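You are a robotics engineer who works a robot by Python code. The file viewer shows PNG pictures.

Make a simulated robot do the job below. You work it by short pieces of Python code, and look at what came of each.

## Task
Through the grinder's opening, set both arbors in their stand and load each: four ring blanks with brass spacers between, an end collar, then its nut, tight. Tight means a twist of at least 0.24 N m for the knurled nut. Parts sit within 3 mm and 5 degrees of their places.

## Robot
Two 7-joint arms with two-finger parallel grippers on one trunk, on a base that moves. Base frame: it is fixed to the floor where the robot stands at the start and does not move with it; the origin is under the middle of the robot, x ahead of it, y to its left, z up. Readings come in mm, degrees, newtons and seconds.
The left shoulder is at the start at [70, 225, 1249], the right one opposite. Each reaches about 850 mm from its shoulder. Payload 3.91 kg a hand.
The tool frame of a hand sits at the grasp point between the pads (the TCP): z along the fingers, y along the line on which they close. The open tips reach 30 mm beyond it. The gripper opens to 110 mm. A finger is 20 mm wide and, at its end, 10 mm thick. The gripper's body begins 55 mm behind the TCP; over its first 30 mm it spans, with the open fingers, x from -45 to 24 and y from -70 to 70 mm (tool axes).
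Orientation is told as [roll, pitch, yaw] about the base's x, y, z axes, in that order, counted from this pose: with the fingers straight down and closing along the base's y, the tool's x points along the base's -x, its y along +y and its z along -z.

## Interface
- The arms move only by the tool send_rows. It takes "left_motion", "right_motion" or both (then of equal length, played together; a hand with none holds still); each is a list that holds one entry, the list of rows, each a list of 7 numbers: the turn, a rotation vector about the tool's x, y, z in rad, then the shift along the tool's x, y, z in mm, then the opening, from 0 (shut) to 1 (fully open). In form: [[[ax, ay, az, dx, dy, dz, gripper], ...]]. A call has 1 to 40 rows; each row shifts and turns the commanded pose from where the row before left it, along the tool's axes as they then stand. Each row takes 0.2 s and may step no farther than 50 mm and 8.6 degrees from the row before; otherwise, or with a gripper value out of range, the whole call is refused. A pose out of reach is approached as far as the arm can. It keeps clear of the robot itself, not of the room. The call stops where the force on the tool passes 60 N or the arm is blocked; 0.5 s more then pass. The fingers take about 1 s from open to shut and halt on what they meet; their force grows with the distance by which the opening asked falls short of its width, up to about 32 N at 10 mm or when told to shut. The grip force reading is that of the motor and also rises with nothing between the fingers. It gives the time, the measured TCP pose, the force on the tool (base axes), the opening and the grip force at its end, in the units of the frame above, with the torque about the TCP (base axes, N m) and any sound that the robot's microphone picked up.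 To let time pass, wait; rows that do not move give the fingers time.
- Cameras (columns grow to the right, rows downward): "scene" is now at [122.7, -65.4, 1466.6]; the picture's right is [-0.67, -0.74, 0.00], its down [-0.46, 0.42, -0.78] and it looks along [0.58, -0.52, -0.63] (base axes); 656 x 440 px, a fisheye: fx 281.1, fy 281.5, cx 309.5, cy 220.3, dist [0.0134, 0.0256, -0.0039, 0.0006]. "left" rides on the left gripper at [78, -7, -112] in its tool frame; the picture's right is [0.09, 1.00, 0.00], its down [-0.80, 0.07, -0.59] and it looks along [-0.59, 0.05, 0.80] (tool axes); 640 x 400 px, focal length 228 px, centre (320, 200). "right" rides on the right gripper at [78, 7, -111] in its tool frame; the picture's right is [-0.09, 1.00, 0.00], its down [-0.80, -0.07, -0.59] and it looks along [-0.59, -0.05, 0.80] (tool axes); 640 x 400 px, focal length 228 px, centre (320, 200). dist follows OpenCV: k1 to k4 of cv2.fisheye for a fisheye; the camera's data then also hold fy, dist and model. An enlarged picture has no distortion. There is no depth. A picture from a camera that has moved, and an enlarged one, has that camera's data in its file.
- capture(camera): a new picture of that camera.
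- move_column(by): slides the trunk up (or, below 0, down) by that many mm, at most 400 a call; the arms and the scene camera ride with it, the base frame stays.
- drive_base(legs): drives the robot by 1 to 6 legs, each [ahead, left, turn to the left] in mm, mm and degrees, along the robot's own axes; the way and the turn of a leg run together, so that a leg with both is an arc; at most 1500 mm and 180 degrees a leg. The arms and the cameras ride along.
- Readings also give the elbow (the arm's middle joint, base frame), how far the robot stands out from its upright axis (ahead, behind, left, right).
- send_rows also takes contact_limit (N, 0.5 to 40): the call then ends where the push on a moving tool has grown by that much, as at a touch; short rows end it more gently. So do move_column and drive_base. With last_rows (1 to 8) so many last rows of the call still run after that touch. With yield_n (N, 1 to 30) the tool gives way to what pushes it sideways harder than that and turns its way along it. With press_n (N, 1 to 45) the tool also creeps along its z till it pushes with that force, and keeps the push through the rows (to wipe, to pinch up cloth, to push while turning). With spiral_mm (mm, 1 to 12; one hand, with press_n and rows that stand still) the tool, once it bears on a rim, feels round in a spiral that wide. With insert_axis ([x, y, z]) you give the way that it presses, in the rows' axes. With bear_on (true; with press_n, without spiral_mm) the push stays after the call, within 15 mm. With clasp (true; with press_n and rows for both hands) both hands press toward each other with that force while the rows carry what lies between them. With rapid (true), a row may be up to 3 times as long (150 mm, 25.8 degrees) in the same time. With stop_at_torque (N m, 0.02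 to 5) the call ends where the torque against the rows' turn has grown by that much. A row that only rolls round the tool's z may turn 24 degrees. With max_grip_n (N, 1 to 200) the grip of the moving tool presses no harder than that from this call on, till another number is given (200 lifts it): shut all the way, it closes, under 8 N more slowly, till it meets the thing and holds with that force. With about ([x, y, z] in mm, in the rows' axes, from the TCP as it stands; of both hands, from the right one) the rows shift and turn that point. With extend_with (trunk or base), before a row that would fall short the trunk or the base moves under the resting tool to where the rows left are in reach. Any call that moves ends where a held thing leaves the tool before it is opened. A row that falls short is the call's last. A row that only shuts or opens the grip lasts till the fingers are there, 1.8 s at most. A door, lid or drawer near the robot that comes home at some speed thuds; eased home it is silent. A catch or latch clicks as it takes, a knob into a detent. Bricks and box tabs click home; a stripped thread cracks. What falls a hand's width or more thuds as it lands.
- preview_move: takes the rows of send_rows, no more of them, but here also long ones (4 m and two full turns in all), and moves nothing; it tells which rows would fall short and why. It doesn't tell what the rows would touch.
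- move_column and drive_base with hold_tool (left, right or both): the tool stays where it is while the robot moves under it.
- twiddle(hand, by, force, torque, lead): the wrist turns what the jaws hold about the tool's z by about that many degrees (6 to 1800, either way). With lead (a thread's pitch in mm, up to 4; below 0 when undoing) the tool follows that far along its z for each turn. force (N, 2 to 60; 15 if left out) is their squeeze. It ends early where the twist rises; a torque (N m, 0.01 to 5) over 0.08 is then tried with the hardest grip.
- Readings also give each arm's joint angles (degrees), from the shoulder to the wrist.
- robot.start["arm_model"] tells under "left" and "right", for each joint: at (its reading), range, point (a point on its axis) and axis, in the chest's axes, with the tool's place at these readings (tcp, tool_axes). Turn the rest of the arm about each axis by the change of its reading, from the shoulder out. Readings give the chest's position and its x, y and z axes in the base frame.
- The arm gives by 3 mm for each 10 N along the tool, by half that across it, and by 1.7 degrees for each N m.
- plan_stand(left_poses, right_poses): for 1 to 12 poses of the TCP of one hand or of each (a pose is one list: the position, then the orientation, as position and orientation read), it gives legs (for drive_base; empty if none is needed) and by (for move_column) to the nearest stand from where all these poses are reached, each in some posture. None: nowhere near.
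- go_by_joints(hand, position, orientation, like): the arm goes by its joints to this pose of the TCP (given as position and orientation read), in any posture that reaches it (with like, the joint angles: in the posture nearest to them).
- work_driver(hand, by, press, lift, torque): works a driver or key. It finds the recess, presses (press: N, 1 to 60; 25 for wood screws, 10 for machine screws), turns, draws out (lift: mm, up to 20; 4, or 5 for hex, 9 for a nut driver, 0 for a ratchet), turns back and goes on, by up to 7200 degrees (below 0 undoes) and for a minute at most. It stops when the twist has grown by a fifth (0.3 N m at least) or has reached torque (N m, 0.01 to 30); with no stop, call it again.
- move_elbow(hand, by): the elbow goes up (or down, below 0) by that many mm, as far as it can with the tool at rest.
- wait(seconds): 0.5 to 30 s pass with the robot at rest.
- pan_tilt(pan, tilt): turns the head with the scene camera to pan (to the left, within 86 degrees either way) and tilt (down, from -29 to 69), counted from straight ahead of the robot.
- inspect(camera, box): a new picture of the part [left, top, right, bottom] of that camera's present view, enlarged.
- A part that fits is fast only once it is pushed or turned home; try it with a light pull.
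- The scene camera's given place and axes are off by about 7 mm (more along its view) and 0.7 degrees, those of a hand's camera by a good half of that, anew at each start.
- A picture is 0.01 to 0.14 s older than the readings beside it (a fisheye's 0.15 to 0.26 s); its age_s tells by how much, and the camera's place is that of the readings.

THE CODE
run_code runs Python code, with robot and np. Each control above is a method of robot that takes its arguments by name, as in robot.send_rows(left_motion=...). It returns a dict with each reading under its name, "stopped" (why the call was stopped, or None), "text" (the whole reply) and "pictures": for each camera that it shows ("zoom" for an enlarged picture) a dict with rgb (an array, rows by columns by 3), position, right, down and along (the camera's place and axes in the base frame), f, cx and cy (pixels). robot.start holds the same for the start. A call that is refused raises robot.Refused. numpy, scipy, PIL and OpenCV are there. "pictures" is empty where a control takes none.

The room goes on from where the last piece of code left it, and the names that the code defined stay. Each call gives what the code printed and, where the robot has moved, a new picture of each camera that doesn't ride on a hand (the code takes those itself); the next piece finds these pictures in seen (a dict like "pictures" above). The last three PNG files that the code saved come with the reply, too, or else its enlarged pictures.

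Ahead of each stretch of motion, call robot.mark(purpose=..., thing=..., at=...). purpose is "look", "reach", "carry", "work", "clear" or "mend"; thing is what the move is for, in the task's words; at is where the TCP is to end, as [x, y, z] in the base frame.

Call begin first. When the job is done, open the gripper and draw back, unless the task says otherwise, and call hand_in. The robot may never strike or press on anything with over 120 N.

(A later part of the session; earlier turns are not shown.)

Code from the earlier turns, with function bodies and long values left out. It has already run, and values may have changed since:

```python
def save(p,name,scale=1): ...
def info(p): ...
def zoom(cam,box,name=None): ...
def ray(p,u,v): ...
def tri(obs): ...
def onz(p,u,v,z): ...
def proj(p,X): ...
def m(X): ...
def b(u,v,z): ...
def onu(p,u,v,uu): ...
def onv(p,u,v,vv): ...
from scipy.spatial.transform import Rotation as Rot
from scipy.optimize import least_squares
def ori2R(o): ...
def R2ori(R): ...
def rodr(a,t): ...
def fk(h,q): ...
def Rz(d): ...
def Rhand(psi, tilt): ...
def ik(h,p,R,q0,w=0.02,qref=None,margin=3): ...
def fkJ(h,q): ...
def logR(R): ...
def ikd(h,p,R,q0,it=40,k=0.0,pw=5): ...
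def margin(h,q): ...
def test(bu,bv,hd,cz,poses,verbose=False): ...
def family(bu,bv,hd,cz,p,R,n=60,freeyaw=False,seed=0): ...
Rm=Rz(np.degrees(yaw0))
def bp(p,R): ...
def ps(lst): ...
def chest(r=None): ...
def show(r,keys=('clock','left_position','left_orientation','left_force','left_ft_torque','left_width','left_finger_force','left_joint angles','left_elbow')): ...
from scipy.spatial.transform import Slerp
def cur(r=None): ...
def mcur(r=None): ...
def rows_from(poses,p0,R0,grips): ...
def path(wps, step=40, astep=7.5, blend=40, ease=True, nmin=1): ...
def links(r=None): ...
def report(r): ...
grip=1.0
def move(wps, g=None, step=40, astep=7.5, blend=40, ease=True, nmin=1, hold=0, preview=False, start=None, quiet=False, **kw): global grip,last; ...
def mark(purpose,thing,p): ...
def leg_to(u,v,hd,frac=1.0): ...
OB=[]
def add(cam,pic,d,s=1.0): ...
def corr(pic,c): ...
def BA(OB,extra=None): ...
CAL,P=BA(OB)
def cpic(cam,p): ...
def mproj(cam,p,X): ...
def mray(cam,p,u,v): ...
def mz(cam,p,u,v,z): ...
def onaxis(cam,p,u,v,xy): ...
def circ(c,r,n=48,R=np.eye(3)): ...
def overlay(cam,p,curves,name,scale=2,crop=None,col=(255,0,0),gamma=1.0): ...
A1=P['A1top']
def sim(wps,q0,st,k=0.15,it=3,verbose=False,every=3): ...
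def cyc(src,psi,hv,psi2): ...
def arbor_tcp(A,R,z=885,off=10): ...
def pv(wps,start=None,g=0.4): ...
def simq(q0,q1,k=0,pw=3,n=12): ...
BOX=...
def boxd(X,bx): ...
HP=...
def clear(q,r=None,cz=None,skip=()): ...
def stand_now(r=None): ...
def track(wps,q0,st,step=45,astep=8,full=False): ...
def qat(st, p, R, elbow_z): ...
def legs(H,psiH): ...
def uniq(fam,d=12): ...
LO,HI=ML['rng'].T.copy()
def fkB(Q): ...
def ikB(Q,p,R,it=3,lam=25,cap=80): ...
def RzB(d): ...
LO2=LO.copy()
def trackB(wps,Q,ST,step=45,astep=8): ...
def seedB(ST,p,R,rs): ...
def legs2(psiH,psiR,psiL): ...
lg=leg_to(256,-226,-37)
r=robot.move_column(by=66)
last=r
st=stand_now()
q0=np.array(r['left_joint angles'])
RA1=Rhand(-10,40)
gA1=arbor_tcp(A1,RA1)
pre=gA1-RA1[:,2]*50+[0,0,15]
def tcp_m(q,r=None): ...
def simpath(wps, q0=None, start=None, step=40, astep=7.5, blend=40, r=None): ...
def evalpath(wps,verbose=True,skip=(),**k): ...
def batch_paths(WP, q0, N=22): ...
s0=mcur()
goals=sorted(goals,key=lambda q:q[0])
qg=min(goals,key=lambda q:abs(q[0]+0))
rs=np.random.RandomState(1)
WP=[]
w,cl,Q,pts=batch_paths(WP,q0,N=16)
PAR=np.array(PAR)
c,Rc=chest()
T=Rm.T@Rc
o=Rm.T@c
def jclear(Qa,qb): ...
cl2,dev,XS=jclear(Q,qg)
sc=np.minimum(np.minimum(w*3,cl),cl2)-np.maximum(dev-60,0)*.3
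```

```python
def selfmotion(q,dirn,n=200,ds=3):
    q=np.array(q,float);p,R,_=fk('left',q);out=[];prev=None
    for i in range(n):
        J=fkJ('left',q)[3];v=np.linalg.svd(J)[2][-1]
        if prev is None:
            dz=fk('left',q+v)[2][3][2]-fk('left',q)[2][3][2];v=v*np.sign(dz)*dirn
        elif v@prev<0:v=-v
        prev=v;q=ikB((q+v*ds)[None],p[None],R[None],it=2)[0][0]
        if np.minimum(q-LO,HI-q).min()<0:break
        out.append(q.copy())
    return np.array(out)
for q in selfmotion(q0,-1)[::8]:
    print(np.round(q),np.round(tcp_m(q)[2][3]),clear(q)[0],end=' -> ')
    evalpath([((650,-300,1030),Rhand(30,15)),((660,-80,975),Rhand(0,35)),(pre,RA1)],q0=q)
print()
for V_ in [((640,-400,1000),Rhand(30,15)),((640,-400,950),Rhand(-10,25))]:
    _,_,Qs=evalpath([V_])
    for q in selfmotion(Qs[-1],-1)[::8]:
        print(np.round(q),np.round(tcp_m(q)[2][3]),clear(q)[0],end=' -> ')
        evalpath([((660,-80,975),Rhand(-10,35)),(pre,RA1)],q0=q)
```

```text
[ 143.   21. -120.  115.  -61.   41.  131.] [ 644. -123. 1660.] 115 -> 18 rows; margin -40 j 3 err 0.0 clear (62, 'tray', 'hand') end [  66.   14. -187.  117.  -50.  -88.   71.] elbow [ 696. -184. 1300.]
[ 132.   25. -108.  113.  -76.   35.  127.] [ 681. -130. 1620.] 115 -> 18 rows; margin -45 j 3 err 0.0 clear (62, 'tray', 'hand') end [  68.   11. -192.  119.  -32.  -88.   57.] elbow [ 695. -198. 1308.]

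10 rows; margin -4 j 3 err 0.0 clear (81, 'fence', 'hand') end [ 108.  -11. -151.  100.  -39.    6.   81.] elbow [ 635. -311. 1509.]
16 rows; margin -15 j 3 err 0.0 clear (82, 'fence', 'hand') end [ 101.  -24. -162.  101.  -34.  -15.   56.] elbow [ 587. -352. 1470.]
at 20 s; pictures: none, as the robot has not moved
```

```python
for V_ in [((660,-430,1200),Rhand(-40,35)),((660,-420,1100),Rhand(-30,35)),((690,-400,1050),Rhand(-20,35)),((690,-380,1250),Rhand(-30,40))]:
    print(V_[0]);_,_,Qs=evalpath([V_])
    for q in selfmotion(Qs[-1],-1)[::10]:
        print('  ',np.round(q),np.round(tcp_m(q)[2][3]),clear(q)[0],end=' -> ')
        evalpath([((670,-80,985),Rhand(-20,35)),(pre,RA1)],q0=q)
```

```text
(660, -430, 1200)
20 rows; margin 1 j 3 err 0.0 clear (74, 'fence', 'hand') end [ 146.   -2. -146.  131.  -30.  -14.   21.] elbow [ 578. -214. 1676.]
   [ 145.   -0. -145.  131.  -32.  -15.   20.] [ 586. -210. 1673.] 104 -> 14 rows; margin -62 j 3 err 0.0 clear (58, 'tray', 'hand') end [  67.    6. -206.  119.   23.  -87.   18.] elbow [ 681. -219. 1302.]
   [ 133.   15. -134.  130.  -50.  -19.   12.] [ 664. -174. 1626.] 104 -> 14 rows; margin -68 j 3 err 0.0 clear (58, 'tray', 'hand') end [  62.    4. -212.  117.   52.  -88.   -3.] elbow [ 670. -217. 1282.]
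   [ 118.   26. -119.  128.  -66.  -25.    6.] [ 715. -148. 1557.] 104 -> 14 rows; margin -58 j 3 err 0.0 clear (45, 'wallR', 'upper') end [  56.   32. -197.  109.  103.  -71.  -76.] elbow [ 703.  -76. 1281.]
   [ 101.   32. -102.  127.  -80.  -32.    2.] [ 740. -132. 1481.] 72 -> 14 rows; margin -29 j 3 err 0.0 clear (31, 'side', 'upper') end [  55.   69. -168.  114.   76.  -47.  -90.] elbow [ 678.   84. 1356.]
(660, -420, 1100)
18 rows; margin -5 j 3 err 0.0 clear (76, 'fence', 'hand') end [ 129.  -18. -152.  123.  -33.  -23.   40.] elbow [ 570. -307. 1602.]
(690, -400, 1050)
17 rows; margin -12 j 3 err 0.0 clear (82, 'fence', 'hand') end [ 118.  -19. -159.  115.  -35.  -23.   48.] elbow [ 586. -327. 1554.]
(690, -380, 1250)
18 rows; margin 1 j 3 err 0.0 clear (88, 'wallR', 'hand') end [ 155.    7. -146.  139.  -39.  -13.   27.] elbow [ 573. -155. 1701.]
   [ 154.    8. -145.  139.  -41.  -14.   27.] [ 582. -151. 1698.] 88 -> 14 rows; margin -64 j 3 err 0.0 clear (58, 'tray', 'hand') end [  65.    5. -208.  119.   32.  -88.   11.] elbow [ 678. -220. 1297.]
   [ 141.   23. -133.  138.  -59.  -18.   21.] [ 658. -119. 1648.] 88 -> 14 rows; margin -70 j 3 err 0.0 clear (58, 'tray', 'hand') end [  59.    4. -215.  115.   66.  -89.  -14.] elbow [ 661. -214. 1268.]
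   [ 126.   33. -118.  136.  -76.  -23.   17.] [ 710. -100. 1581.] 88 -> 14 rows; margin -54 j 3 err 0.0 clear (17, 'side', 'upper') end [  60.   47. -188.  111.   91.  -61.  -80.] elbow [ 711.  -11. 1317.]
at 20 s; pictures: none, as the robot has not moved
```

```python
rs=np.random.RandomState(2);best=[]
for qg in [goals[0],goals[3],goals[6]]:
    WP=[];PAR=[]
    for i in range(1200):
        a=[rs.uniform(560,740),rs.uniform(-460,-60),rs.uniform(900,1250),rs.uniform(-60,130),rs.uniform(0,40)]
        PAR.append(a);WP.append([(pre,RA1),(a[:3],Rhand(*a[3:]))])
    w,cl,Q,pts=batch_paths(WP,qg,N=16);PAR=np.array(PAR)
    cl2,dev,XS=jclear(Q,q0)
    ln=np.linalg.norm(np.diff(XS,axis=1),axis=2).sum(1)+np.linalg.norm(PAR[:,:3]-pre,axis=1)
    sc=np.minimum(np.minimum(w*5,cl),np.minimum(cl2,60))-np.maximum(dev-50,0)*.3-(ln-560)*.05
    for i in np.argsort(-sc)[:5]:
        print(round(sc[i]),np.round(PAR[i]),round(w[i]),round(cl[i]),np.round(Q[i]),round(cl2[i]),round(dev[i]),round(ln[i]),np.round(XS[i,[15,10,5]]).tolist());best.append((sc[i],PAR[i],Q[i]))
```

```text
21 [ 711.  -80. 1117.   92.    5.] 7 35 [ 22. 101. -41. 131. -74.  -6.  75.] 35 77 682 [[580.0, -421.0, 1273.0], [620.0, -377.0, 1216.0], [677.0, -253.0, 1140.0]]
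15 [ 665.  -76. 1114.  121.    6.] 5 64 [ 27. 102. -49. 138. -74.  -6. 107.] 47 75 649 [[579.0, -409.0, 1266.0], [604.0, -361.0, 1208.0], [644.0, -244.0, 1138.0]]
13 [ 701. -118. 1073.  101.    3.] 6 39 [ 18.  87. -40. 127. -78. -15.  85.] 29 86 664 [[575.0, -430.0, 1265.0], [607.0, -400.0, 1203.0], [664.0, -290.0, 1118.0]]
10 [ 654. -109. 1043.  -60.   10.] 7 60 [-10. 109. -42. 137. -28. -20. -84.] 34 108 683 [[549.0, -442.0, 1250.0], [586.0, -409.0, 1180.0], [642.0, -273.0, 1082.0]]
10 [ 655.  -85. 1040.   45.    2.] 9 64 [  6.  99. -47. 134. -54. -22.  26.] 32 106 660 [[566.0, -430.0, 1247.0], [591.0, -394.0, 1172.0], [635.0, -267.0, 1078.0]]
28 [ 644.  -69. 1029.   88.    3.] 10 66 [ 35.  98. -77. 133. -56. -23.  65.] 47 102 630 [[599.0, -416.0, 1242.0], [616.0, -371.0, 1157.0], [640.0, -253.0, 1069.0]]
26 [ 682.  -87. 1055.   48.   11.] 9 61 [ 40.  90. -72. 133. -73. -30.  36.] 42 93 633 [[607.0, -414.0, 1249.0], [632.0, -370.0, 1171.0], [665.0, -258.0, 1090.0]]
25 [ 689.  -87. 1039.   40.    5.] 11 44 [ 37.  93. -72. 129. -62. -24.  19.] 44 97 643 [[603.0, -422.0, 1251.0], [631.0, -383.0, 1172.0], [669.0, -269.0, 1083.0]]
24 [ 689.  -61. 1071.  116.    4.] 10 43 [ 45. 100. -73. 130. -68. -12.  92.] 39 86 642 [[609.0, -411.0, 1260.0], [641.0, -362.0, 1188.0], [677.0, -243.0, 1107.0]]
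16 [ 672. -161. 1057.  -10.    1.] 9 29 [ 40.  82. -66. 130. -74. -22. -19.] 28 79 623 [[594.0, -421.0, 1256.0], [611.0, -392.0, 1189.0], [646.0, -306.0, 1111.0]]
23 [ 648. -156. 1038.   87.    3.] 10 66 [ 47.  78. -77. 130. -74. -25.  82.] 34 77 611 [[604.0, -414.0, 1248.0], [615.0, -380.0, 1172.0], [636.0, -295.0, 1093.0]]
22 [ 649. -187. 1050.  -33.    8.] 7 62 [ 49.  80. -80. 135. -67. -33. -39.] 37 77 617 [[602.0, -418.0, 1246.0], [611.0, -390.0, 1175.0], [633.0, -315.0, 1102.0]]
20 [ 697. -141. 1016.  101.    1.] 15 39 [ 46.  81. -78. 121. -67. -21.  83.] 36 89 642 [[611.0, -427.0, 1254.0], [640.0, -398.0, 1176.0], [677.0, -304.0, 1083.0]]
20 [ 627. -176. 1025.  -25.    2.] 9 64 [ 48.  76. -83. 132. -69. -31. -28.] 31 78 618 [[603.0, -415.0, 1241.0], [608.0, -384.0, 1162.0], [621.0, -306.0, 1082.0]]
19 [ 644. -163. 1068.  113.    0.] 5 66 [ 49.  81. -74. 135. -77. -21. 111.] 39 69 602 [[598.0, -409.0, 1253.0], [608.0, -374.0, 1186.0], [629.0, -293.0, 1116.0]]
at 20 s; pictures: none, as the robot has not moved
```

```python
Vv=(np.array([655,-72,1030.]),Rhand(45,7))
_,_,Qs=evalpath([Vv],q0=goals[3]);qv=Qs[-1]
cl2,dev,XS=jclear(q0[None],qv);print(cl2,dev,min(clear(q0+(qv-q0)*t) for t in np.linspace(0,1,30)))
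evalpath([(pre,RA1)],q0=qv)
def gbj(p,R,like):
    global last
    x=bp(p,R);r=robot.go_by_joints(hand='left',position=[float(a) for a in x[:3]],orientation=[float(a) for a in x[3:]],like=[float(a) for a in like]);last=r;report(r);return r
if cl2[0]>35:
    mark('reach','first arbor',Vv[0]);r=gbj(*Vv,qv)
    L2=robot.capture(camera='left')['pictures']['left'];save(L2,'a.png',1.5)
```

```text
10 rows; margin 9 j 4 err 0.0 clear (64, 'tray', 'hand') end [ 34.  96. -76. 134. -58. -30.  25.] elbow [ 626.  152. 1447.]
[44.39] [104.84] (40, 'side', 'upper')
10 rows; margin 9 j 4 err 0.0 clear (63, 'tray', 'hand') end [   2.   82. -105.  115.   64.  -37.  -99.] elbow [ 621.  148. 1375.]
t=25.3 stop=None p=[ 654.65  -70.9  1029.2 ] ori=[  -0.2    7.2 -135.1] F=[-0.6  -0.57  0.8 ] T=[-0.04 -0.01 -0.02] w=44.2 ff=0.1
   q=[34.3, 95.5, -76.8, 133.4, -57.0, -30.4, 24.0] elbow=[ 626.  154. 1448.] j5=[ 667.  -78. 1287.]
at 25 s; pictures: scene, a.png
```

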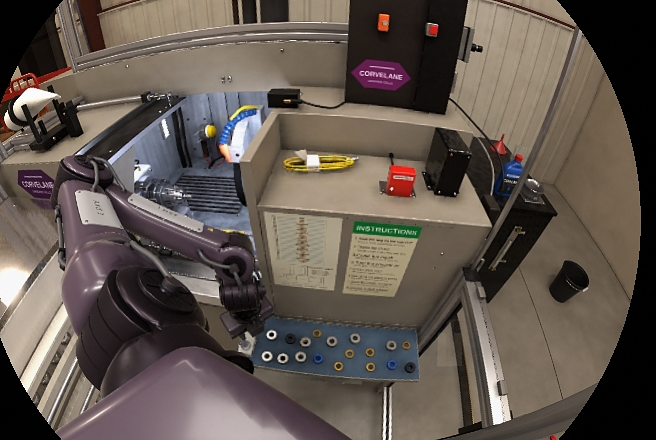

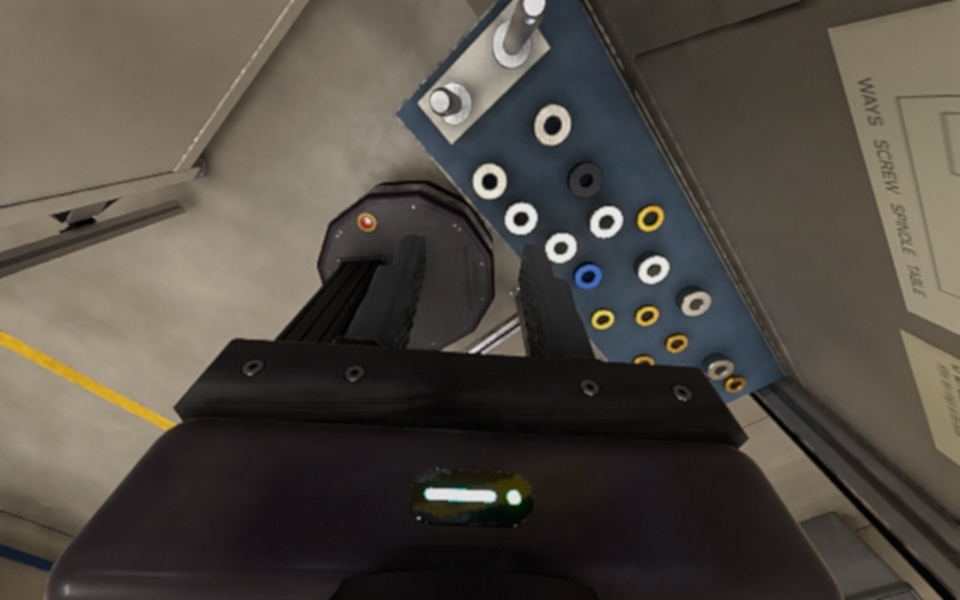

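```python
from scipy import ndimage as ndi
from scipy.optimize import minimize
def sample(img,uv): 
    return np.stack([ndi.map_coordinates(img[...,c],[uv[:,1],uv[:,0]],order=1,mode='nearest') for c in range(img.shape[2])],1)
def fitcircle(cam,pic,X0,radii,search=3.0,R=np.eye(3),arc=None,dr=0.35,blur=1.0,verbose=False,free_r=False):
    img=ndi.gaussian_filter(np.sqrt(np.asarray(pic['rgb'],float)),(blur,blur,0));cp=cpic(cam,pic)
    t=np.linspace(0,2*np.pi,72,endpoint=False) if arc is None else np.radians(np.asarray(arc,float))
    D=np.stack([np.cos(t),np.sin(t),0*t],1)@R.T
    def sc(d):
        c=np.array(X0)+R[:,0]*d[0]+R[:,1]*d[1];s=0
        for i,r in enumerate(radii):
            if len(d)>2:r=r+d[2+i]
            a=sample(img,proj(cp,(c+D*(r+dr))@Rm.T));b_=sample(img,proj(cp,(c+D*(r-dr))@Rm.T))
            s+=np.sqrt(np.linalg.norm(a-b_,axis=1)+.05).mean()
        return -s
    g=np.arange(-search,search+.01,.5);best=min(((sc((a,b_)),a,b_) for a in g for b_ in g))
    x0=np.array(best[1:]+((0,)*len(radii) if free_r else ()))
    s=minimize(sc,x0,method='Nelder-Mead',options=dict(xatol=.01,fatol=1e-4,initial_simplex=np.vstack([x0,x0+.25*np.eye(len(x0))])))
    c=np.array(X0)+R[:,0]*s.x[0]+R[:,1]*s.x[1]
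    if verbose:print(np.round(s.x,2),round(-s.fun,2))
    return c,-s.fun,s.x
def zoom_at(cam,X,half=53,base=None):
    base=base or robot.capture(camera=cam)['pictures'][cam]
    u,v=mproj(cam,base,X)[0];H,W=base['rgb'].shape[:2];hv=half*H/W if cam!='scene' else half
    u=np.clip(u,half,W-half);v=np.clip(v,hv,H-hv)
    return zoom(cam,[round(u-half),round(v-hv),round(u+half),round(v+hv)])
RAD={'B':(16.6,8.4),'S':(13.7,8.3),'C':(16.6,8.4),'N':(17,6.5),'A':(5.2,)}
zs=[zoom('left',[260,0,460,125]),zoom('left',[300,95,490,215]),zoom('left',[370,170,530,270])]
cs=[]
for zi,(z_,ks) in enumerate(zip(zs,(['A1top','B4'],['B1','B2','B3','N1','B5','S1','C1','B6'],['B7','S2','S3','S4','B8','S6']))):
    cs=[]
    for k in ks:
        print(k,end=' ');c_,s,x=fitcircle('left',z_,P[k],RAD[k[0]],search=4,verbose=True,free_r=True,dr=.5)
        cs+=[circ(c_,r+d,24) for r,d in zip(RAD[k[0]],x[2:])]
    overlay('left',z_,cs,'abc'[zi]+'.png',2)
```

```text
A1top [ 0.49  1.46 -0.26] 2.99
B4 [-0.26  1.74 -0.17  0.03] 5.5
B1 [ 0.11  1.49 -0.22  0.03] 5.81
B2 [ 0.11  1.59 -0.22 -0.  ] 5.67
B3 [ 0.31  1.51 -0.2   0.01] 5.09
N1 [ 0.03  2.23 -0.99  0.39] 3.53
B5 [-0.01  1.66 -0.19  0.03] 5.34
S1 [-0.33  1.77 -0.37  0.17] 4.81
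C1 [ 0.29  2.06 -1.31  0.  ] 4.25
B6 [-0.14  1.61 -0.27  0.13] 4.95
B7 [ 0.17  1.43 -0.35  0.32] 4.14
S2 [-0.41  2.08 -0.17 -0.07] 4.75
S3 [-0.71  2.29 -0.02 -0.18] 4.5
S4 [-0.47  2.45  0.1  -0.32] 3.9
B8 [-0.1   2.16  0.18 -0.34] 3.34
S6 [-0.38  2.42  0.22 -0.51] 3.49
at 25 s; pictures: a.png, b.png, c.png
```

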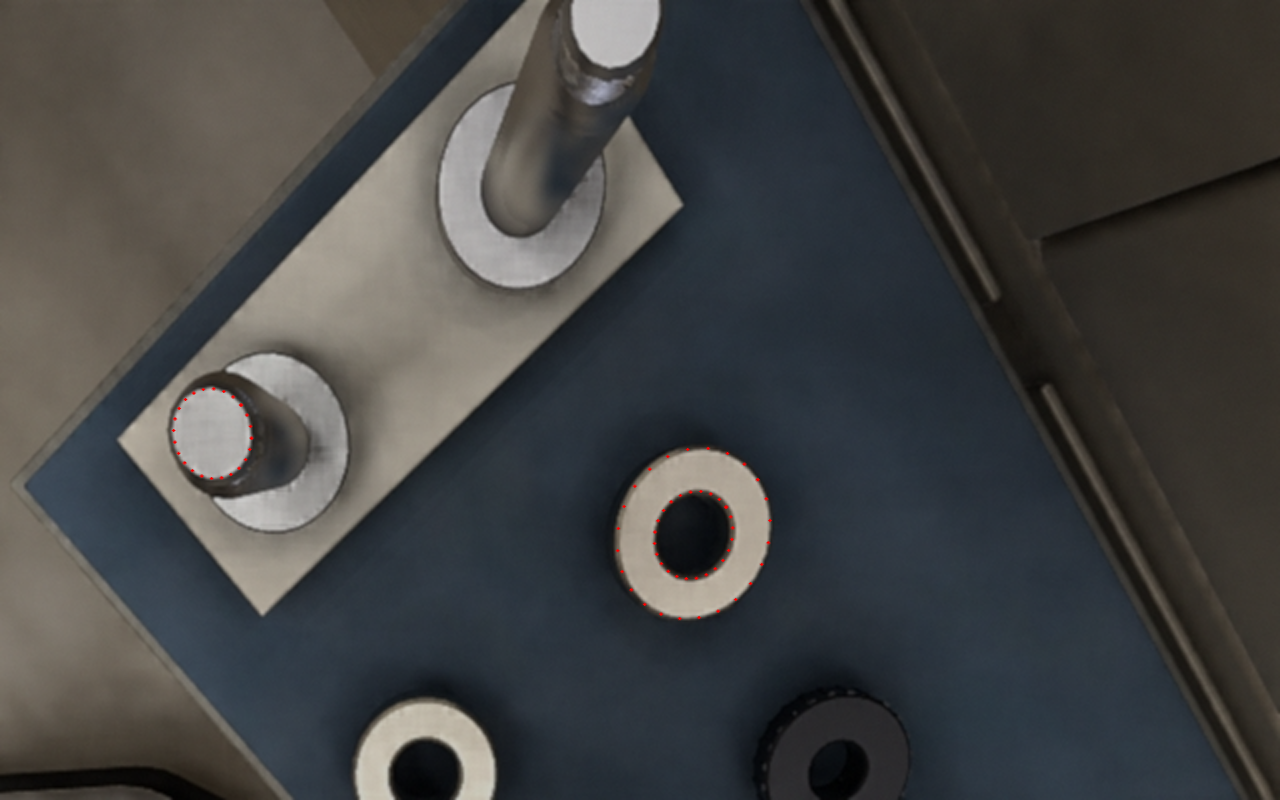

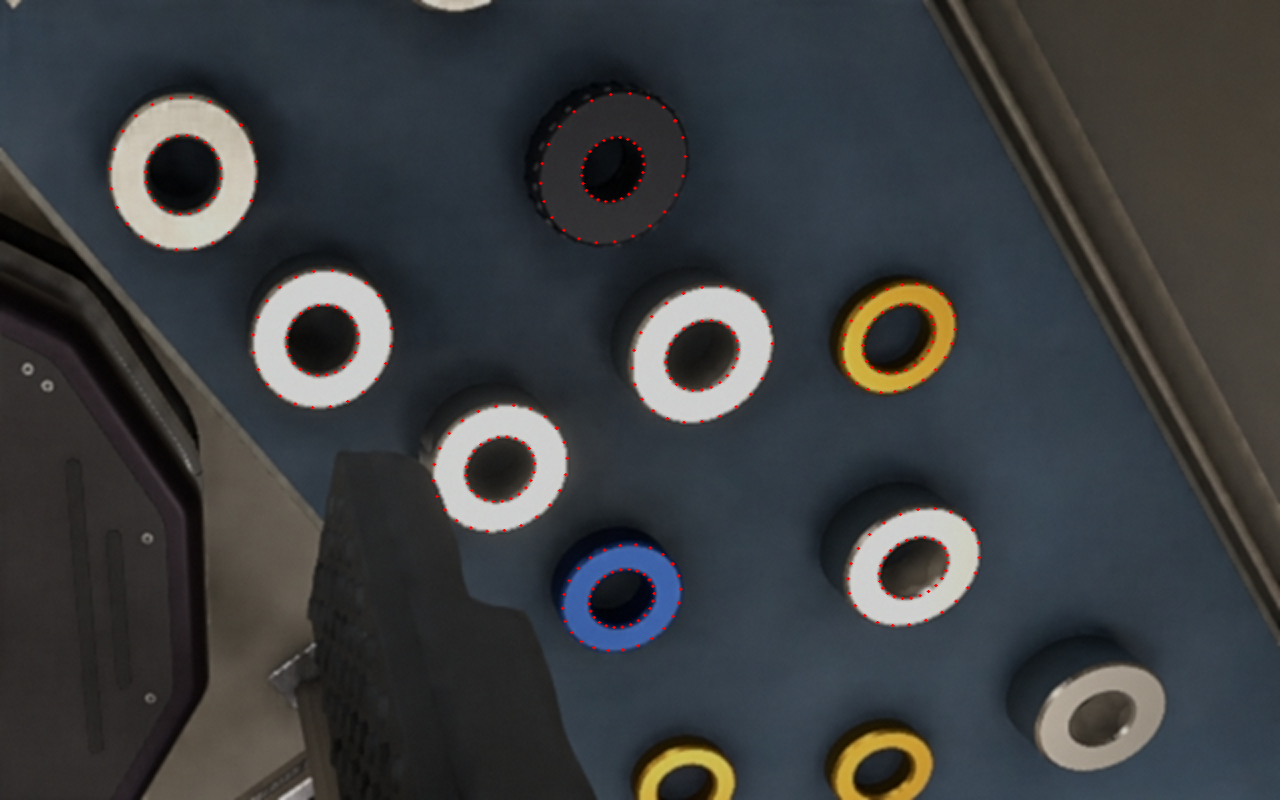

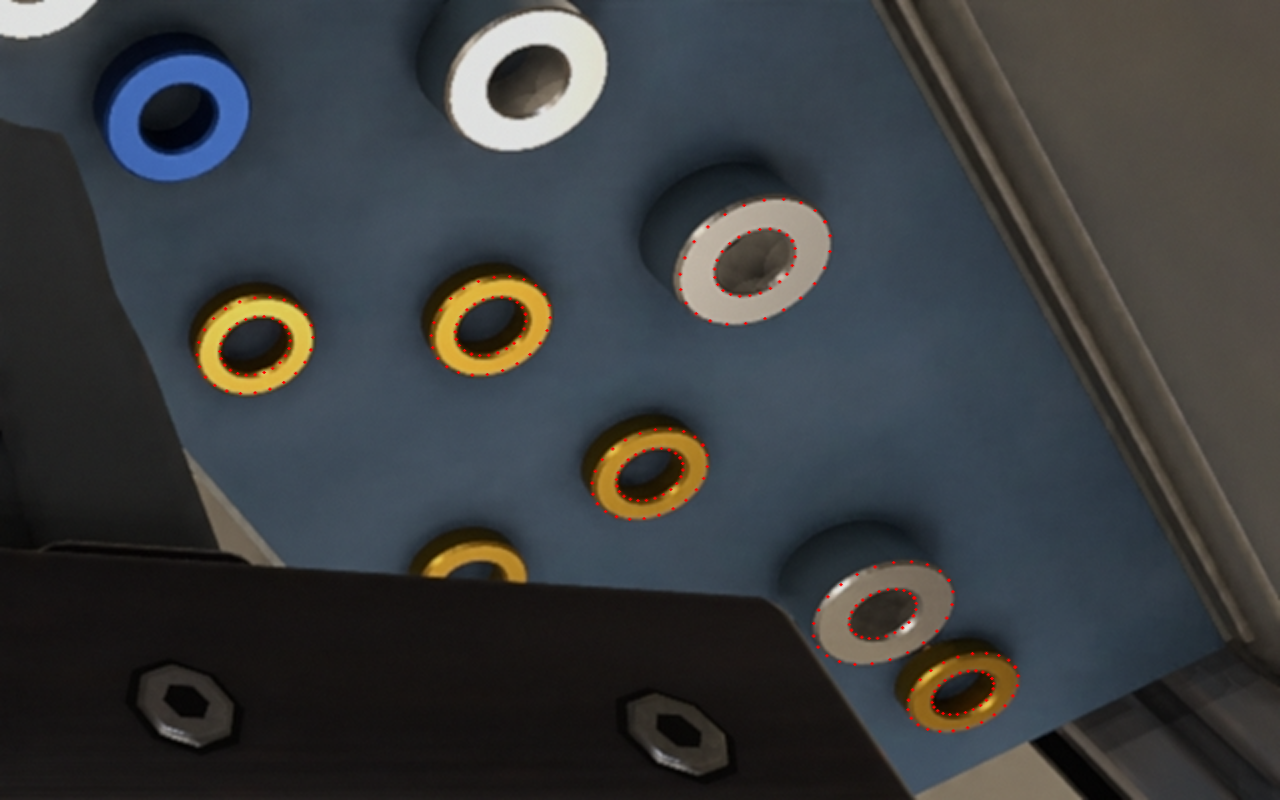

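```python
RAD={'B':(16.4,8.42),'S':(13.4,8.42),'C':(15.3,8.42),'N':(16,6.9),'A':(4.95,)}
def observe(cam,pic,ks,sig=1.0,search=3):
    for k in ks:
        c_,s,x=fitcircle(cam,pic,P[k],RAD[k[0]],search=search,dr=.5);print(k,np.round(x,2),round(s,1),end='; ')
        add(cam,pic,{k:mproj(cam,pic,c_)[0]},sig)
    print()
for z_,ks in zip(zs,(['A1top','B4'],['B1','B2','B3','N1','B5','S1','C1','B6'],['B7','S2','S3','S4','B8','S6'])): observe('left',z_,ks)
CAL,P=BA(OB);print(CAL);print({k:P[k] for k in('A1top','A2top','B1','S1','S6','hL','hR')})
A1=P['A1top'];A2=P['A2top']
gA1=arbor_tcp(A1,RA1);pre=gA1-RA1[:,2]*50+[0,0,15]
print(pre,gA1)
wA=[(gA1+[0,0,35],RA1),((690,20,1000),RA1),((700,70,1150),RA1),((800,170,1160),RA1),((930,224,1150),RA1)]
_,_,Qs=evalpath([((640,-15,990),Rhand(5,30)),(pre,RA1),(gA1,RA1)])
evalpath(wA,q0=Qs[-1])
mark('reach','first arbor',pre)
r=move([((640,-15,990),Rhand(5,30)),(pre,RA1)],g=0.36)
L3=robot.capture(camera='left')['pictures']['left'];save(L3,'a.png',1.5)
```

```text
A1top [0.5  1.45] 3.0; B4 [-0.25  1.72] 5.5; 
B1 [0.1  1.51] 5.8; B2 [0.11 1.58] 5.7; B3 [0.32 1.51] 5.1; N1 [0.03 2.23] 3.5; B5 [-0.    1.67] 5.3; S1 [-0.36  1.8 ] 4.8; C1 [0.29 2.05] 4.2; B6 [-0.17  1.63] 4.9; 
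B7 [-0.02  1.66] 4.1; S2 [-0.4   1.85] 4.7; S3 [-0.61  1.93] 4.4; S4 [-0.42  2.27] 3.7; B8 [-0.01  2.14] 3.2; S6 [-0.56  2.6 ] 3.2; 
rms 0.4197427160975503 []
{'scene': array([ 4.68, -3.15, -7.12, -0.65,  0.05,  0.11]), 'left': array([ 1.79,  1.74, -5.17,  0.28,  0.02, -0.05]), 'right': array([-0.42, -2.79,  0.25,  0.19,  0.04, -0.22])}
{'A1top': array([683.78,  -6.84, 939.91]), 'A2top': array([747.2 ,  -6.57, 940.46]), 'B1': array([665.71, -78.68, 801.15]), 'S1': array([ 773.6 , -222.2 ,  791.11]), 'S6': array([ 756.73, -522.11,  791.05]), 'hL': array([ 956.01,  225.53, 1009.28]), 'hR': array([ 956.85,  105.52, 1009.28])}
[645.8   -0.14 945.96] [677.45  -5.72 892.66]
11 rows; margin 8 j 4 err 0.0 clear (54, 'tray', 'hand') end [   5.   76. -101.  103.   53.  -38.  -89.] elbow [ 621.  138. 1344.]
15 rows; margin 6 j 4 err 0.0 clear (15, 'tray', 'hand') end [ -1. 119. -81.  84.  27.  12. -49.] elbow [ 614.  128. 1566.]
t=27.7 stop=None p=[645.22  -0.16 946.7 ] ori=[  0.4  40.  170.2] F=[-0.07 -0.5   0.3 ] T=[-0.02 -0.02  0.03] w=39.1 ff=0.0
   q=[0.3, 81.8, -103.1, 114.7, 63.8, -36.7, -98.2] elbow=[ 619.  151. 1376.] j5=[ 489.   76. 1133.]
    ["left joints allow a turn about the tool's z of: [70.0, -270.0]"]
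at 28 s; pictures: scene, a.png
```

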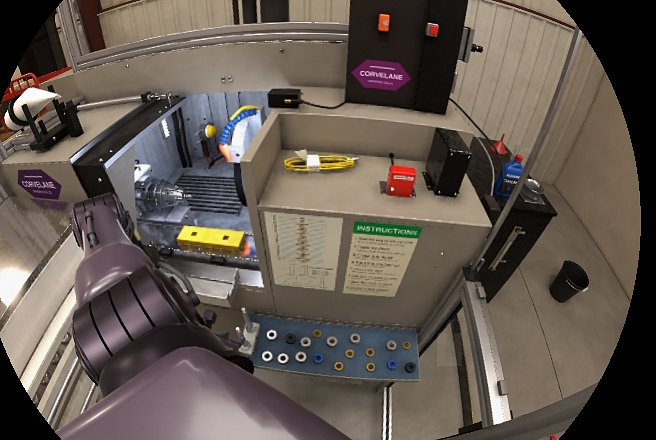

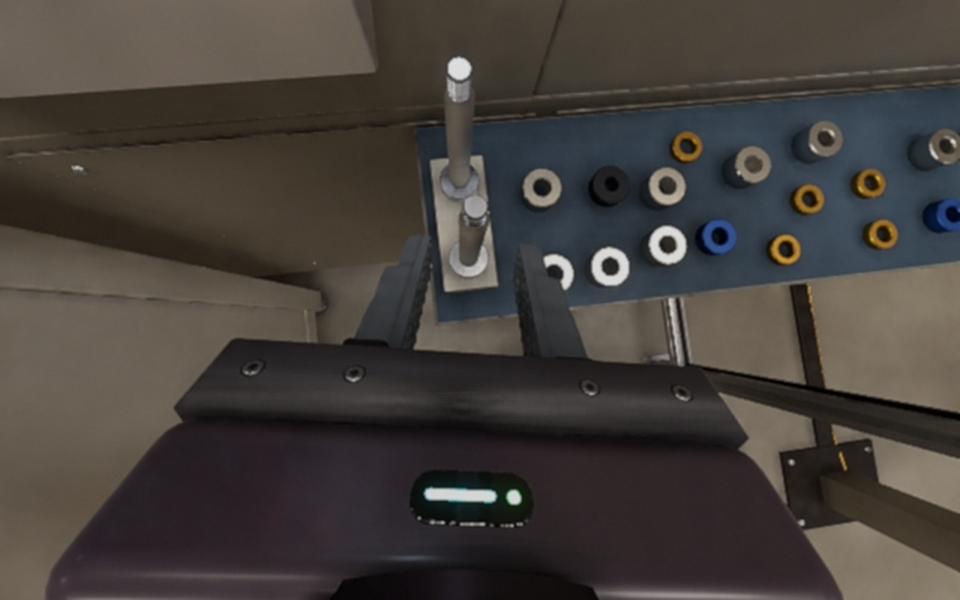

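```python
za=zoom('left',[255,25,400,115]);zb=zoom('left',[255,115,385,197]);zc=zoom('left',[335,80,520,200]);zd=zoom('left',[470,70,640,185])
observe('left',za,['A2top']);observe('left',zb,['A1top']);observe('left',zc,['B4','N1','B5','S1','B2','B3','C1']);observe('left',zd,['B6','B7','S2','S3','S4','S5'])
CAL,P=BA(OB);print(CAL);print({k:P[k] for k in('A1top','A2top','B1','S1','S6','hL','hR')})
A1=P['A1top'];A2=P['A2top']
p,R=mcur();w=last['left_width']
def line(a,b_,n=15): return np.linspace(np.array(a,float),np.array(b_,float),n)
def fingers(r=None):
    r=r or last;p,R=mcur(r);w=r['left_width'];o=[]
    for s in(-1,1):
        y=s*w/2;o+=[line([10,y,-20],[10,y,30]),line([-10,y,-20],[-10,y,30]),line([-10,y,30],[10,y,30],8),line([10,y,30],[10,y+10*s,30],5),line([10,y+10*s,0],[10,y+10*s,30],8)]
    return [p+x@R.T for x in o]
for zf in (814,817,820): 
    print(zf,end=' ');fitcircle('left',zb,[A1[0],A1[1],zf],(15.5,),arc=np.arange(60,300,5),verbose=True,free_r=True)
zf_=zoom('left',[230,140,400,246])
overlay('left',zf_,fingers()+[circ([A1[0],A1[1],817],15.5,30),circ([A1[0],A1[1],817],8,20)],'a.png',2,gamma=.6)
overlay('left',zb,[circ(A1,5,20),circ(A1-[0,0,17],8,20)],'b.png',2,gamma=.8)
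```

```text
A2top [-0.68 -0.39] 3.4; 
A1top [-1.13 -0.54] 2.7; 
B4 [-0.61 -1.6 ] 4.6; N1 [-0.67 -1.76] 2.9; B5 [-0.61 -2.3 ] 4.6; S1 [-1.15 -1.87] 3.6; B2 [-0.78 -1.74] 5.6; B3 [-0.73 -2.24] 5.7; C1 [-0.96 -2.5 ] 4.0; 
B6 [-1.13 -2.72] 3.2; B7 [-1.28 -3.28] 3.0; S2 [-1.5  -2.89] 4.1; S3 [-1.67 -2.46] 3.6; S4 [-1.55 -3.15] 3.3; S5 [-2.08 -2.97] 3.4; 
rms 0.6081870827992102 []
{'scene': array([ 3.77,  0.15, -6.77, -0.54,  0.15,  0.14]), 'left': array([ 1.45,  1.75, -3.17,  0.32, -0.08,  0.05]), 'right': array([-0.32, -4.  ,  1.06,  0.23,  0.04, -0.15])}
{'A1top': array([682.91,  -7.05, 938.1 ]), 'A2top': array([746.76,  -6.74, 938.58]), 'B1': array([664.8 , -78.91, 800.23]), 'S1': array([ 772.09, -222.39,  790.19]), 'S6': array([ 755.02, -521.89,  790.03]), 'hL': array([ 955.43,  224.81, 1007.69]), 'hR': array([ 955.99,  104.8 , 1007.85])}
814 [ 1.03 -0.33 -0.05] 2.46
817 [ 0.47 -0.19 -0.22] 2.46
820 [-0.09 -0.05 -0.39] 2.47
at 28 s; pictures: a.png, b.png
```

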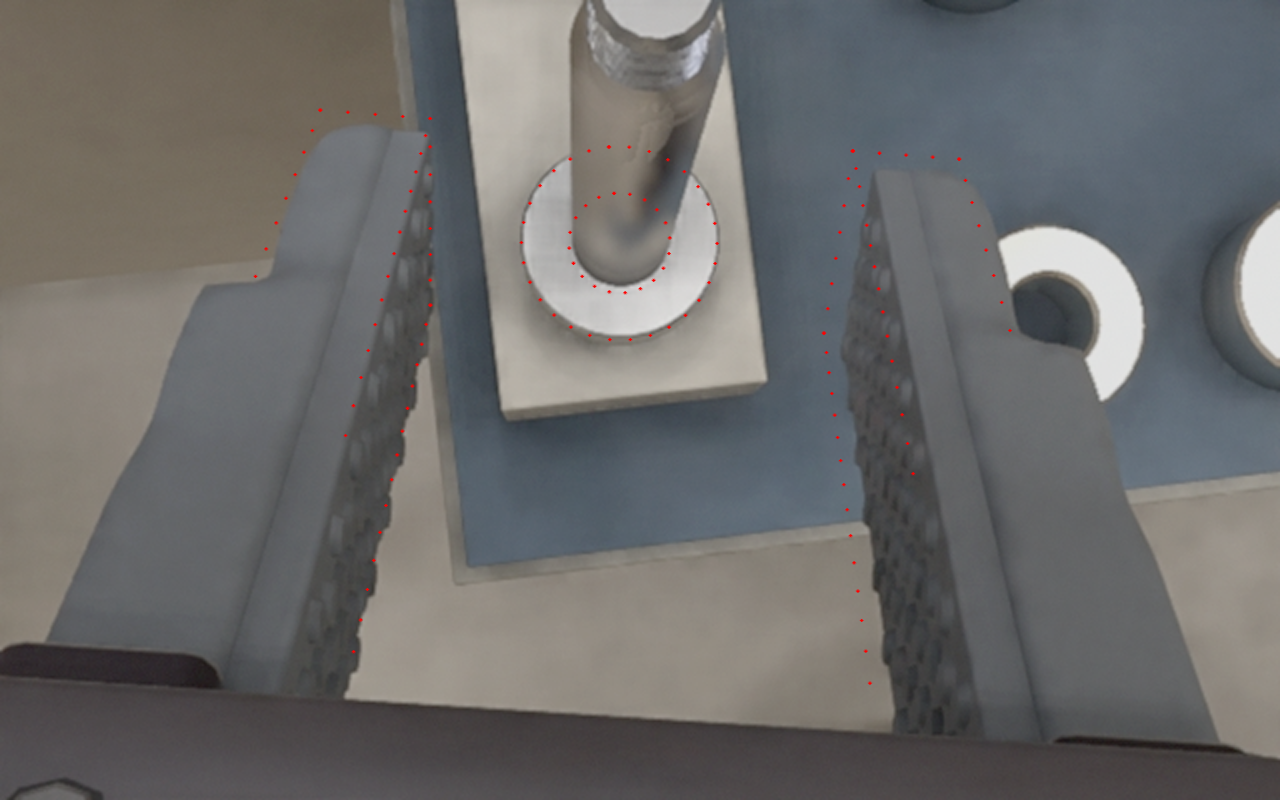

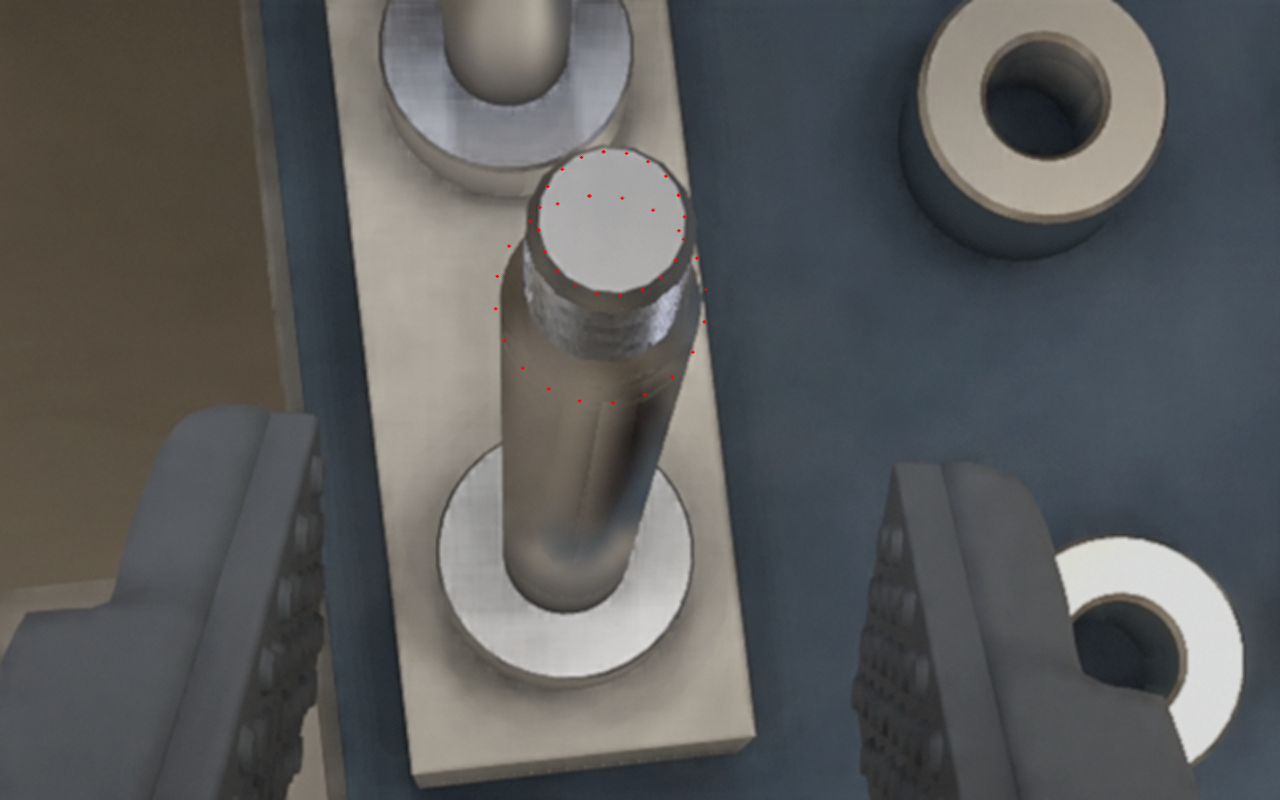

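```python
FING=[(zf_,cur(),last['left_width'],(428/2,132/2),(877/2,170/2))]
def BA2(OB,verbose=True):
    names=sorted({o[2] for o in OB});cams=['scene','left','right'];X0={}
    for n in names:
        oo=[(o[1],*o[3]) for o in OB if o[2]==n]
        if len({tuple(np.round(o[0]['position'])) for o in oo})>1:X0[n]=tri(oo)[0]
    names=list(X0);OBv=[o for o in OB if o[2] in X0]
    pics={id(o[1]):(o[0],o[1]) for o in OBv};key=lambda p:tuple(np.round(p['position'],1))
    grp=sorted({key(p) for c,p in pics.values()});gi={g:i for i,g in enumerate(grp)};nG=len(grp)
    byp={k:([names.index(o[2]) for o in OBv if id(o[1])==k],np.array([o[3] for o in OBv if id(o[1])==k]),np.array([o[4] for o in OBv if id(o[1])==k])) for k in pics}
    gs={g:[i for i,n in enumerate(names) if n[0]==g and n[1:].isdigit()] for g in 'BSCN'}
    def f(x):
        C={c:x[6*i:6*i+6] for i,c in enumerate(cams)};G=x[21:21+6*nG].reshape(-1,6);X=x[21+6*nG:].reshape(-1,3);fx=x[18:21]
        res=[]
        for k,(c,p) in pics.items():
            idx,uv,s=byp[k];res.append(((proj(corr(p,C[c]+G[gi[key(p)]]),X[idx])-uv)/s[:,None]).ravel()*1.6)
        res+=[C['scene']/np.array([5,5,8,.6,.6,.6]),C['left']/np.array([3,3,4,.35,.35,.35]),C['right']/np.array([3,3,4,.35,.35,.35]),(G/np.array([.6,.6,.6,.12,.12,.12])).ravel(),fx/np.array([1,.8,1])]
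        for g,idx in gs.items(): zs=X[idx,2];res.append((zs-zs.mean())/0.15)
        for pic,(p,R),w,a,b_ in FING:
            Y=np.array([[10+fx[0],-w/2-fx[1],30+fx[2]],[10+fx[0],w/2+fx[1],30+fx[2]]])@R.T+p
            res.append((proj(corr(pic,C['left']),Y)-np.array([a,b_])).ravel()/1.5)
        return np.concatenate(res)
    s=least_squares(f,np.r_[np.zeros(21+6*nG),np.concatenate([X0[n] for n in names])],loss='soft_l1')
    x=s.x;C={c:x[6*i:6*i+6] for i,c in enumerate(cams)};Pn={n:m(v) for n,v in zip(names,x[21+6*nG:].reshape(-1,3))}
    if verbose:
        print('rms',np.sqrt((s.fun[:2*len(OBv)]**2).mean()),'fing',x[18:21]);print(C)
        for g,v in zip(grp,x[21:21+6*nG].reshape(-1,6)):print(np.round(m(g)),v)
    return C,Pn
CAL,P=BA2(OB);print({k:P[k] for k in('A1top','A2top','B1','S1','S6','hL','hR')})
print(fitcircle('left',zb,P['A1top'],RAD['A'])[0])
```

```text
rms 0.6272709496208362 fing [-0.32  1.18 -0.46]
{'scene': array([ 2.88, -0.78, -4.39, -0.6 ,  0.09,  0.09]), 'left': array([ 0.54,  0.59, -3.55,  0.27, -0.07, -0.07]), 'right': array([-0.  , -4.41,  2.69,  0.08,  0.08, -0.18])}
[ 135.    4. 1466.] [-0.02  0.   -0.   -0.   -0.01 -0.  ]
[ 136.    4. 1468.] [-0.15 -0.29  0.29  0.02  0.01 -0.01]
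[ 139.    3. 1467.] [ 0.12  0.02  0.13  0.02  0.03 -0.03]
[ 351. -212. 1466.] [ 0.06 -0.05 -0.26 -0.1  -0.06 -0.  ]
[ 423. -292. 1341.] [-0.   -0.1   0.05  0.01  0.01 -0.02]
[ 450. -239. 1460.] [ 0.02  0.32 -0.18  0.03  0.03  0.05]
[ 389.  159. 1367.] [1.06 0.1  0.1  0.02 0.07 0.01]
[ 673. -319. 1366.] [ 0.24 -0.08 -0.56  0.16  0.09  0.05]
[ 635.    7. 1083.] [ 0.58  0.18  0.32 -0.1  -0.03 -0.09]
[ 695.  -22. 1150.] [ 0.65  0.13  0.   -0.05  0.07  0.06]
{'A1top': array([683.34,  -6.56, 938.58]), 'A2top': array([747.16,  -6.05, 938.65]), 'B1': array([665.2 , -78.25, 801.26]), 'S1': array([ 772.38, -220.95,  791.22]), 'S6': array([ 755.5 , -519.68,  791.23]), 'hL': array([ 956.33,  225.85, 1007.01]), 'hR': array([ 956.94,  105.99, 1007.17])}
[684.08  -6.18 938.58]
at 28 s; pictures: none, as the robot has not moved
```

```python
A1=np.array([683.8,-6.3,938.6]);gA1=arbor_tcp(A1,RA1)
mark('reach','first arbor',gA1)
r=move([(gA1,RA1)],step=25);print(gA1)
def setgrip(g,n=1,**kw):
    global last,grip
    r=robot.send_rows(left_motion=[[[0,0,0,0,0,0,g]]*n],**kw);last=r;grip=g;report(r);return r
if r['stopped'] is None:
    r=setgrip(0.0)
L4=robot.capture(camera='left')['pictures']['left'];save(L4,'a.png',1.5)
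```

```text
t=28.8 stop=None p=[678.24  -5.25 892.1 ] ori=[  0.4  40.  170.2] F=[ 0.22  0.01 -0.4 ] T=[0.01 0.   0.  ] w=39.1 ff=0.0
   q=[3.0, 75.7, -99.4, 102.7, 53.0, -36.7, -89.2] elbow=[ 619.  141. 1345.] j5=[ 526.   71. 1084.]
    ["left joints allow a turn about the tool's z of: [80.0, -270.0]"]
[677.47  -5.18 892.66]
t=29.5 stop=None p=[677.79  -5.28 892.4 ] ori=[ -0.2  39.9 169.9] F=[-0.17 -1.13 -0.6 ] T=[ 0.01 -0.02  0.01] w=15.0 ff=32.0
   q=[3.1, 75.8, -99.4, 103.0, 52.7, -37.1, -89.4] elbow=[ 619.  141. 1345.] j5=[ 526.   70. 1085.]
    ["left joints allow a turn about the tool's z of: [80.0, -270.0]"]
at 30 s; pictures: scene, a.png
```

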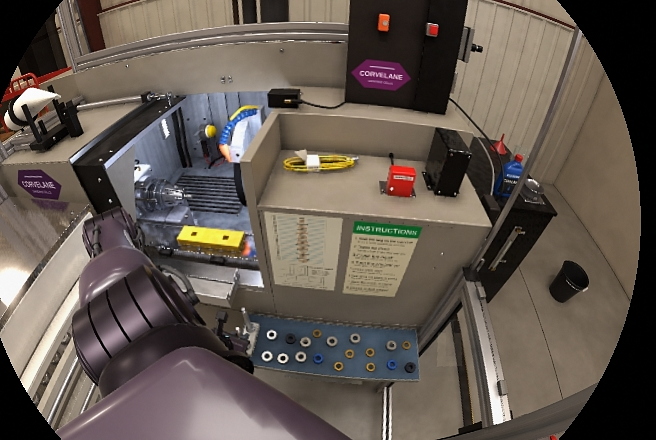

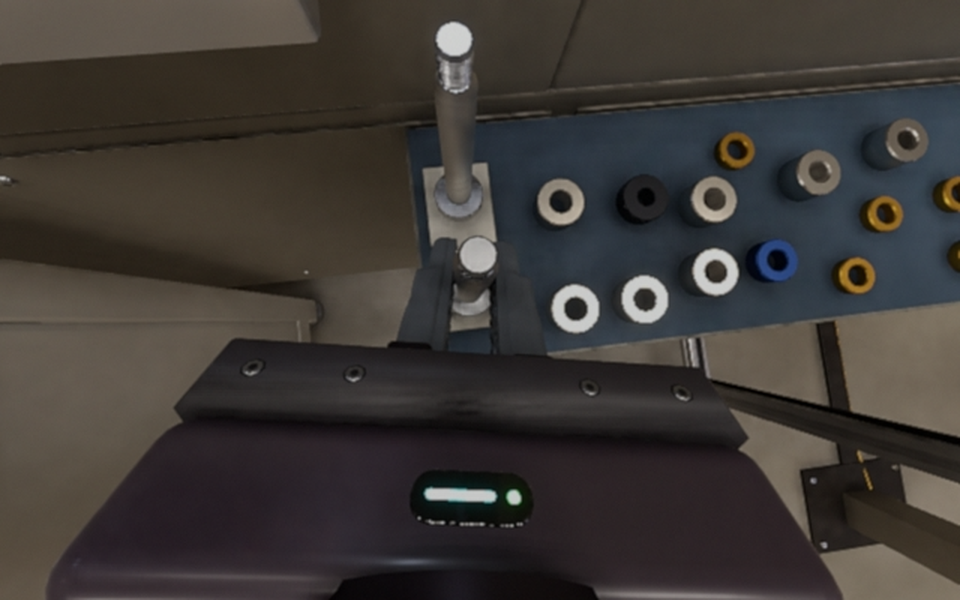

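```python
zg=zoom('left',[262,148,368,214]);save(zg,'a.png')
pg,Rg=mcur();print(fitcircle('left',zg,A1,RAD['A']))
mark('carry','first arbor',pg+[0,0,40])
r=move([(gA1+[0,0,40],RA1)],step=14,hold=0)
zg2=zoom('left',[262,148,368,214]);save(zg2,'b.png')
zs_=zoom_at('scene',[A1[0],A1[1],860],half=28);save(zs_,'c.png')
```

```text
(array([683.99,  -4.29, 938.6 ]), np.float64(3.245799794533948), array([0.19, 2.01]))
t=30.7 stop=None p=[677.07  -6.03 933.3 ] ori=[  0.1  40.3 170.1] F=[ 0.3   0.28 -2.5 ] T=[0.   0.   0.01] w=15.0 ff=31.9
   q=[2.6, 82.2, -99.4, 111.5, 55.4, -37.2, -92.7] elbow=[ 622.  149. 1378.] j5=[ 523.   71. 1122.]
    ["left joints allow a turn about the tool's z of: [80.0, -260.0]"]
at 31 s; pictures: scene, a.png, b.png, c.png
```

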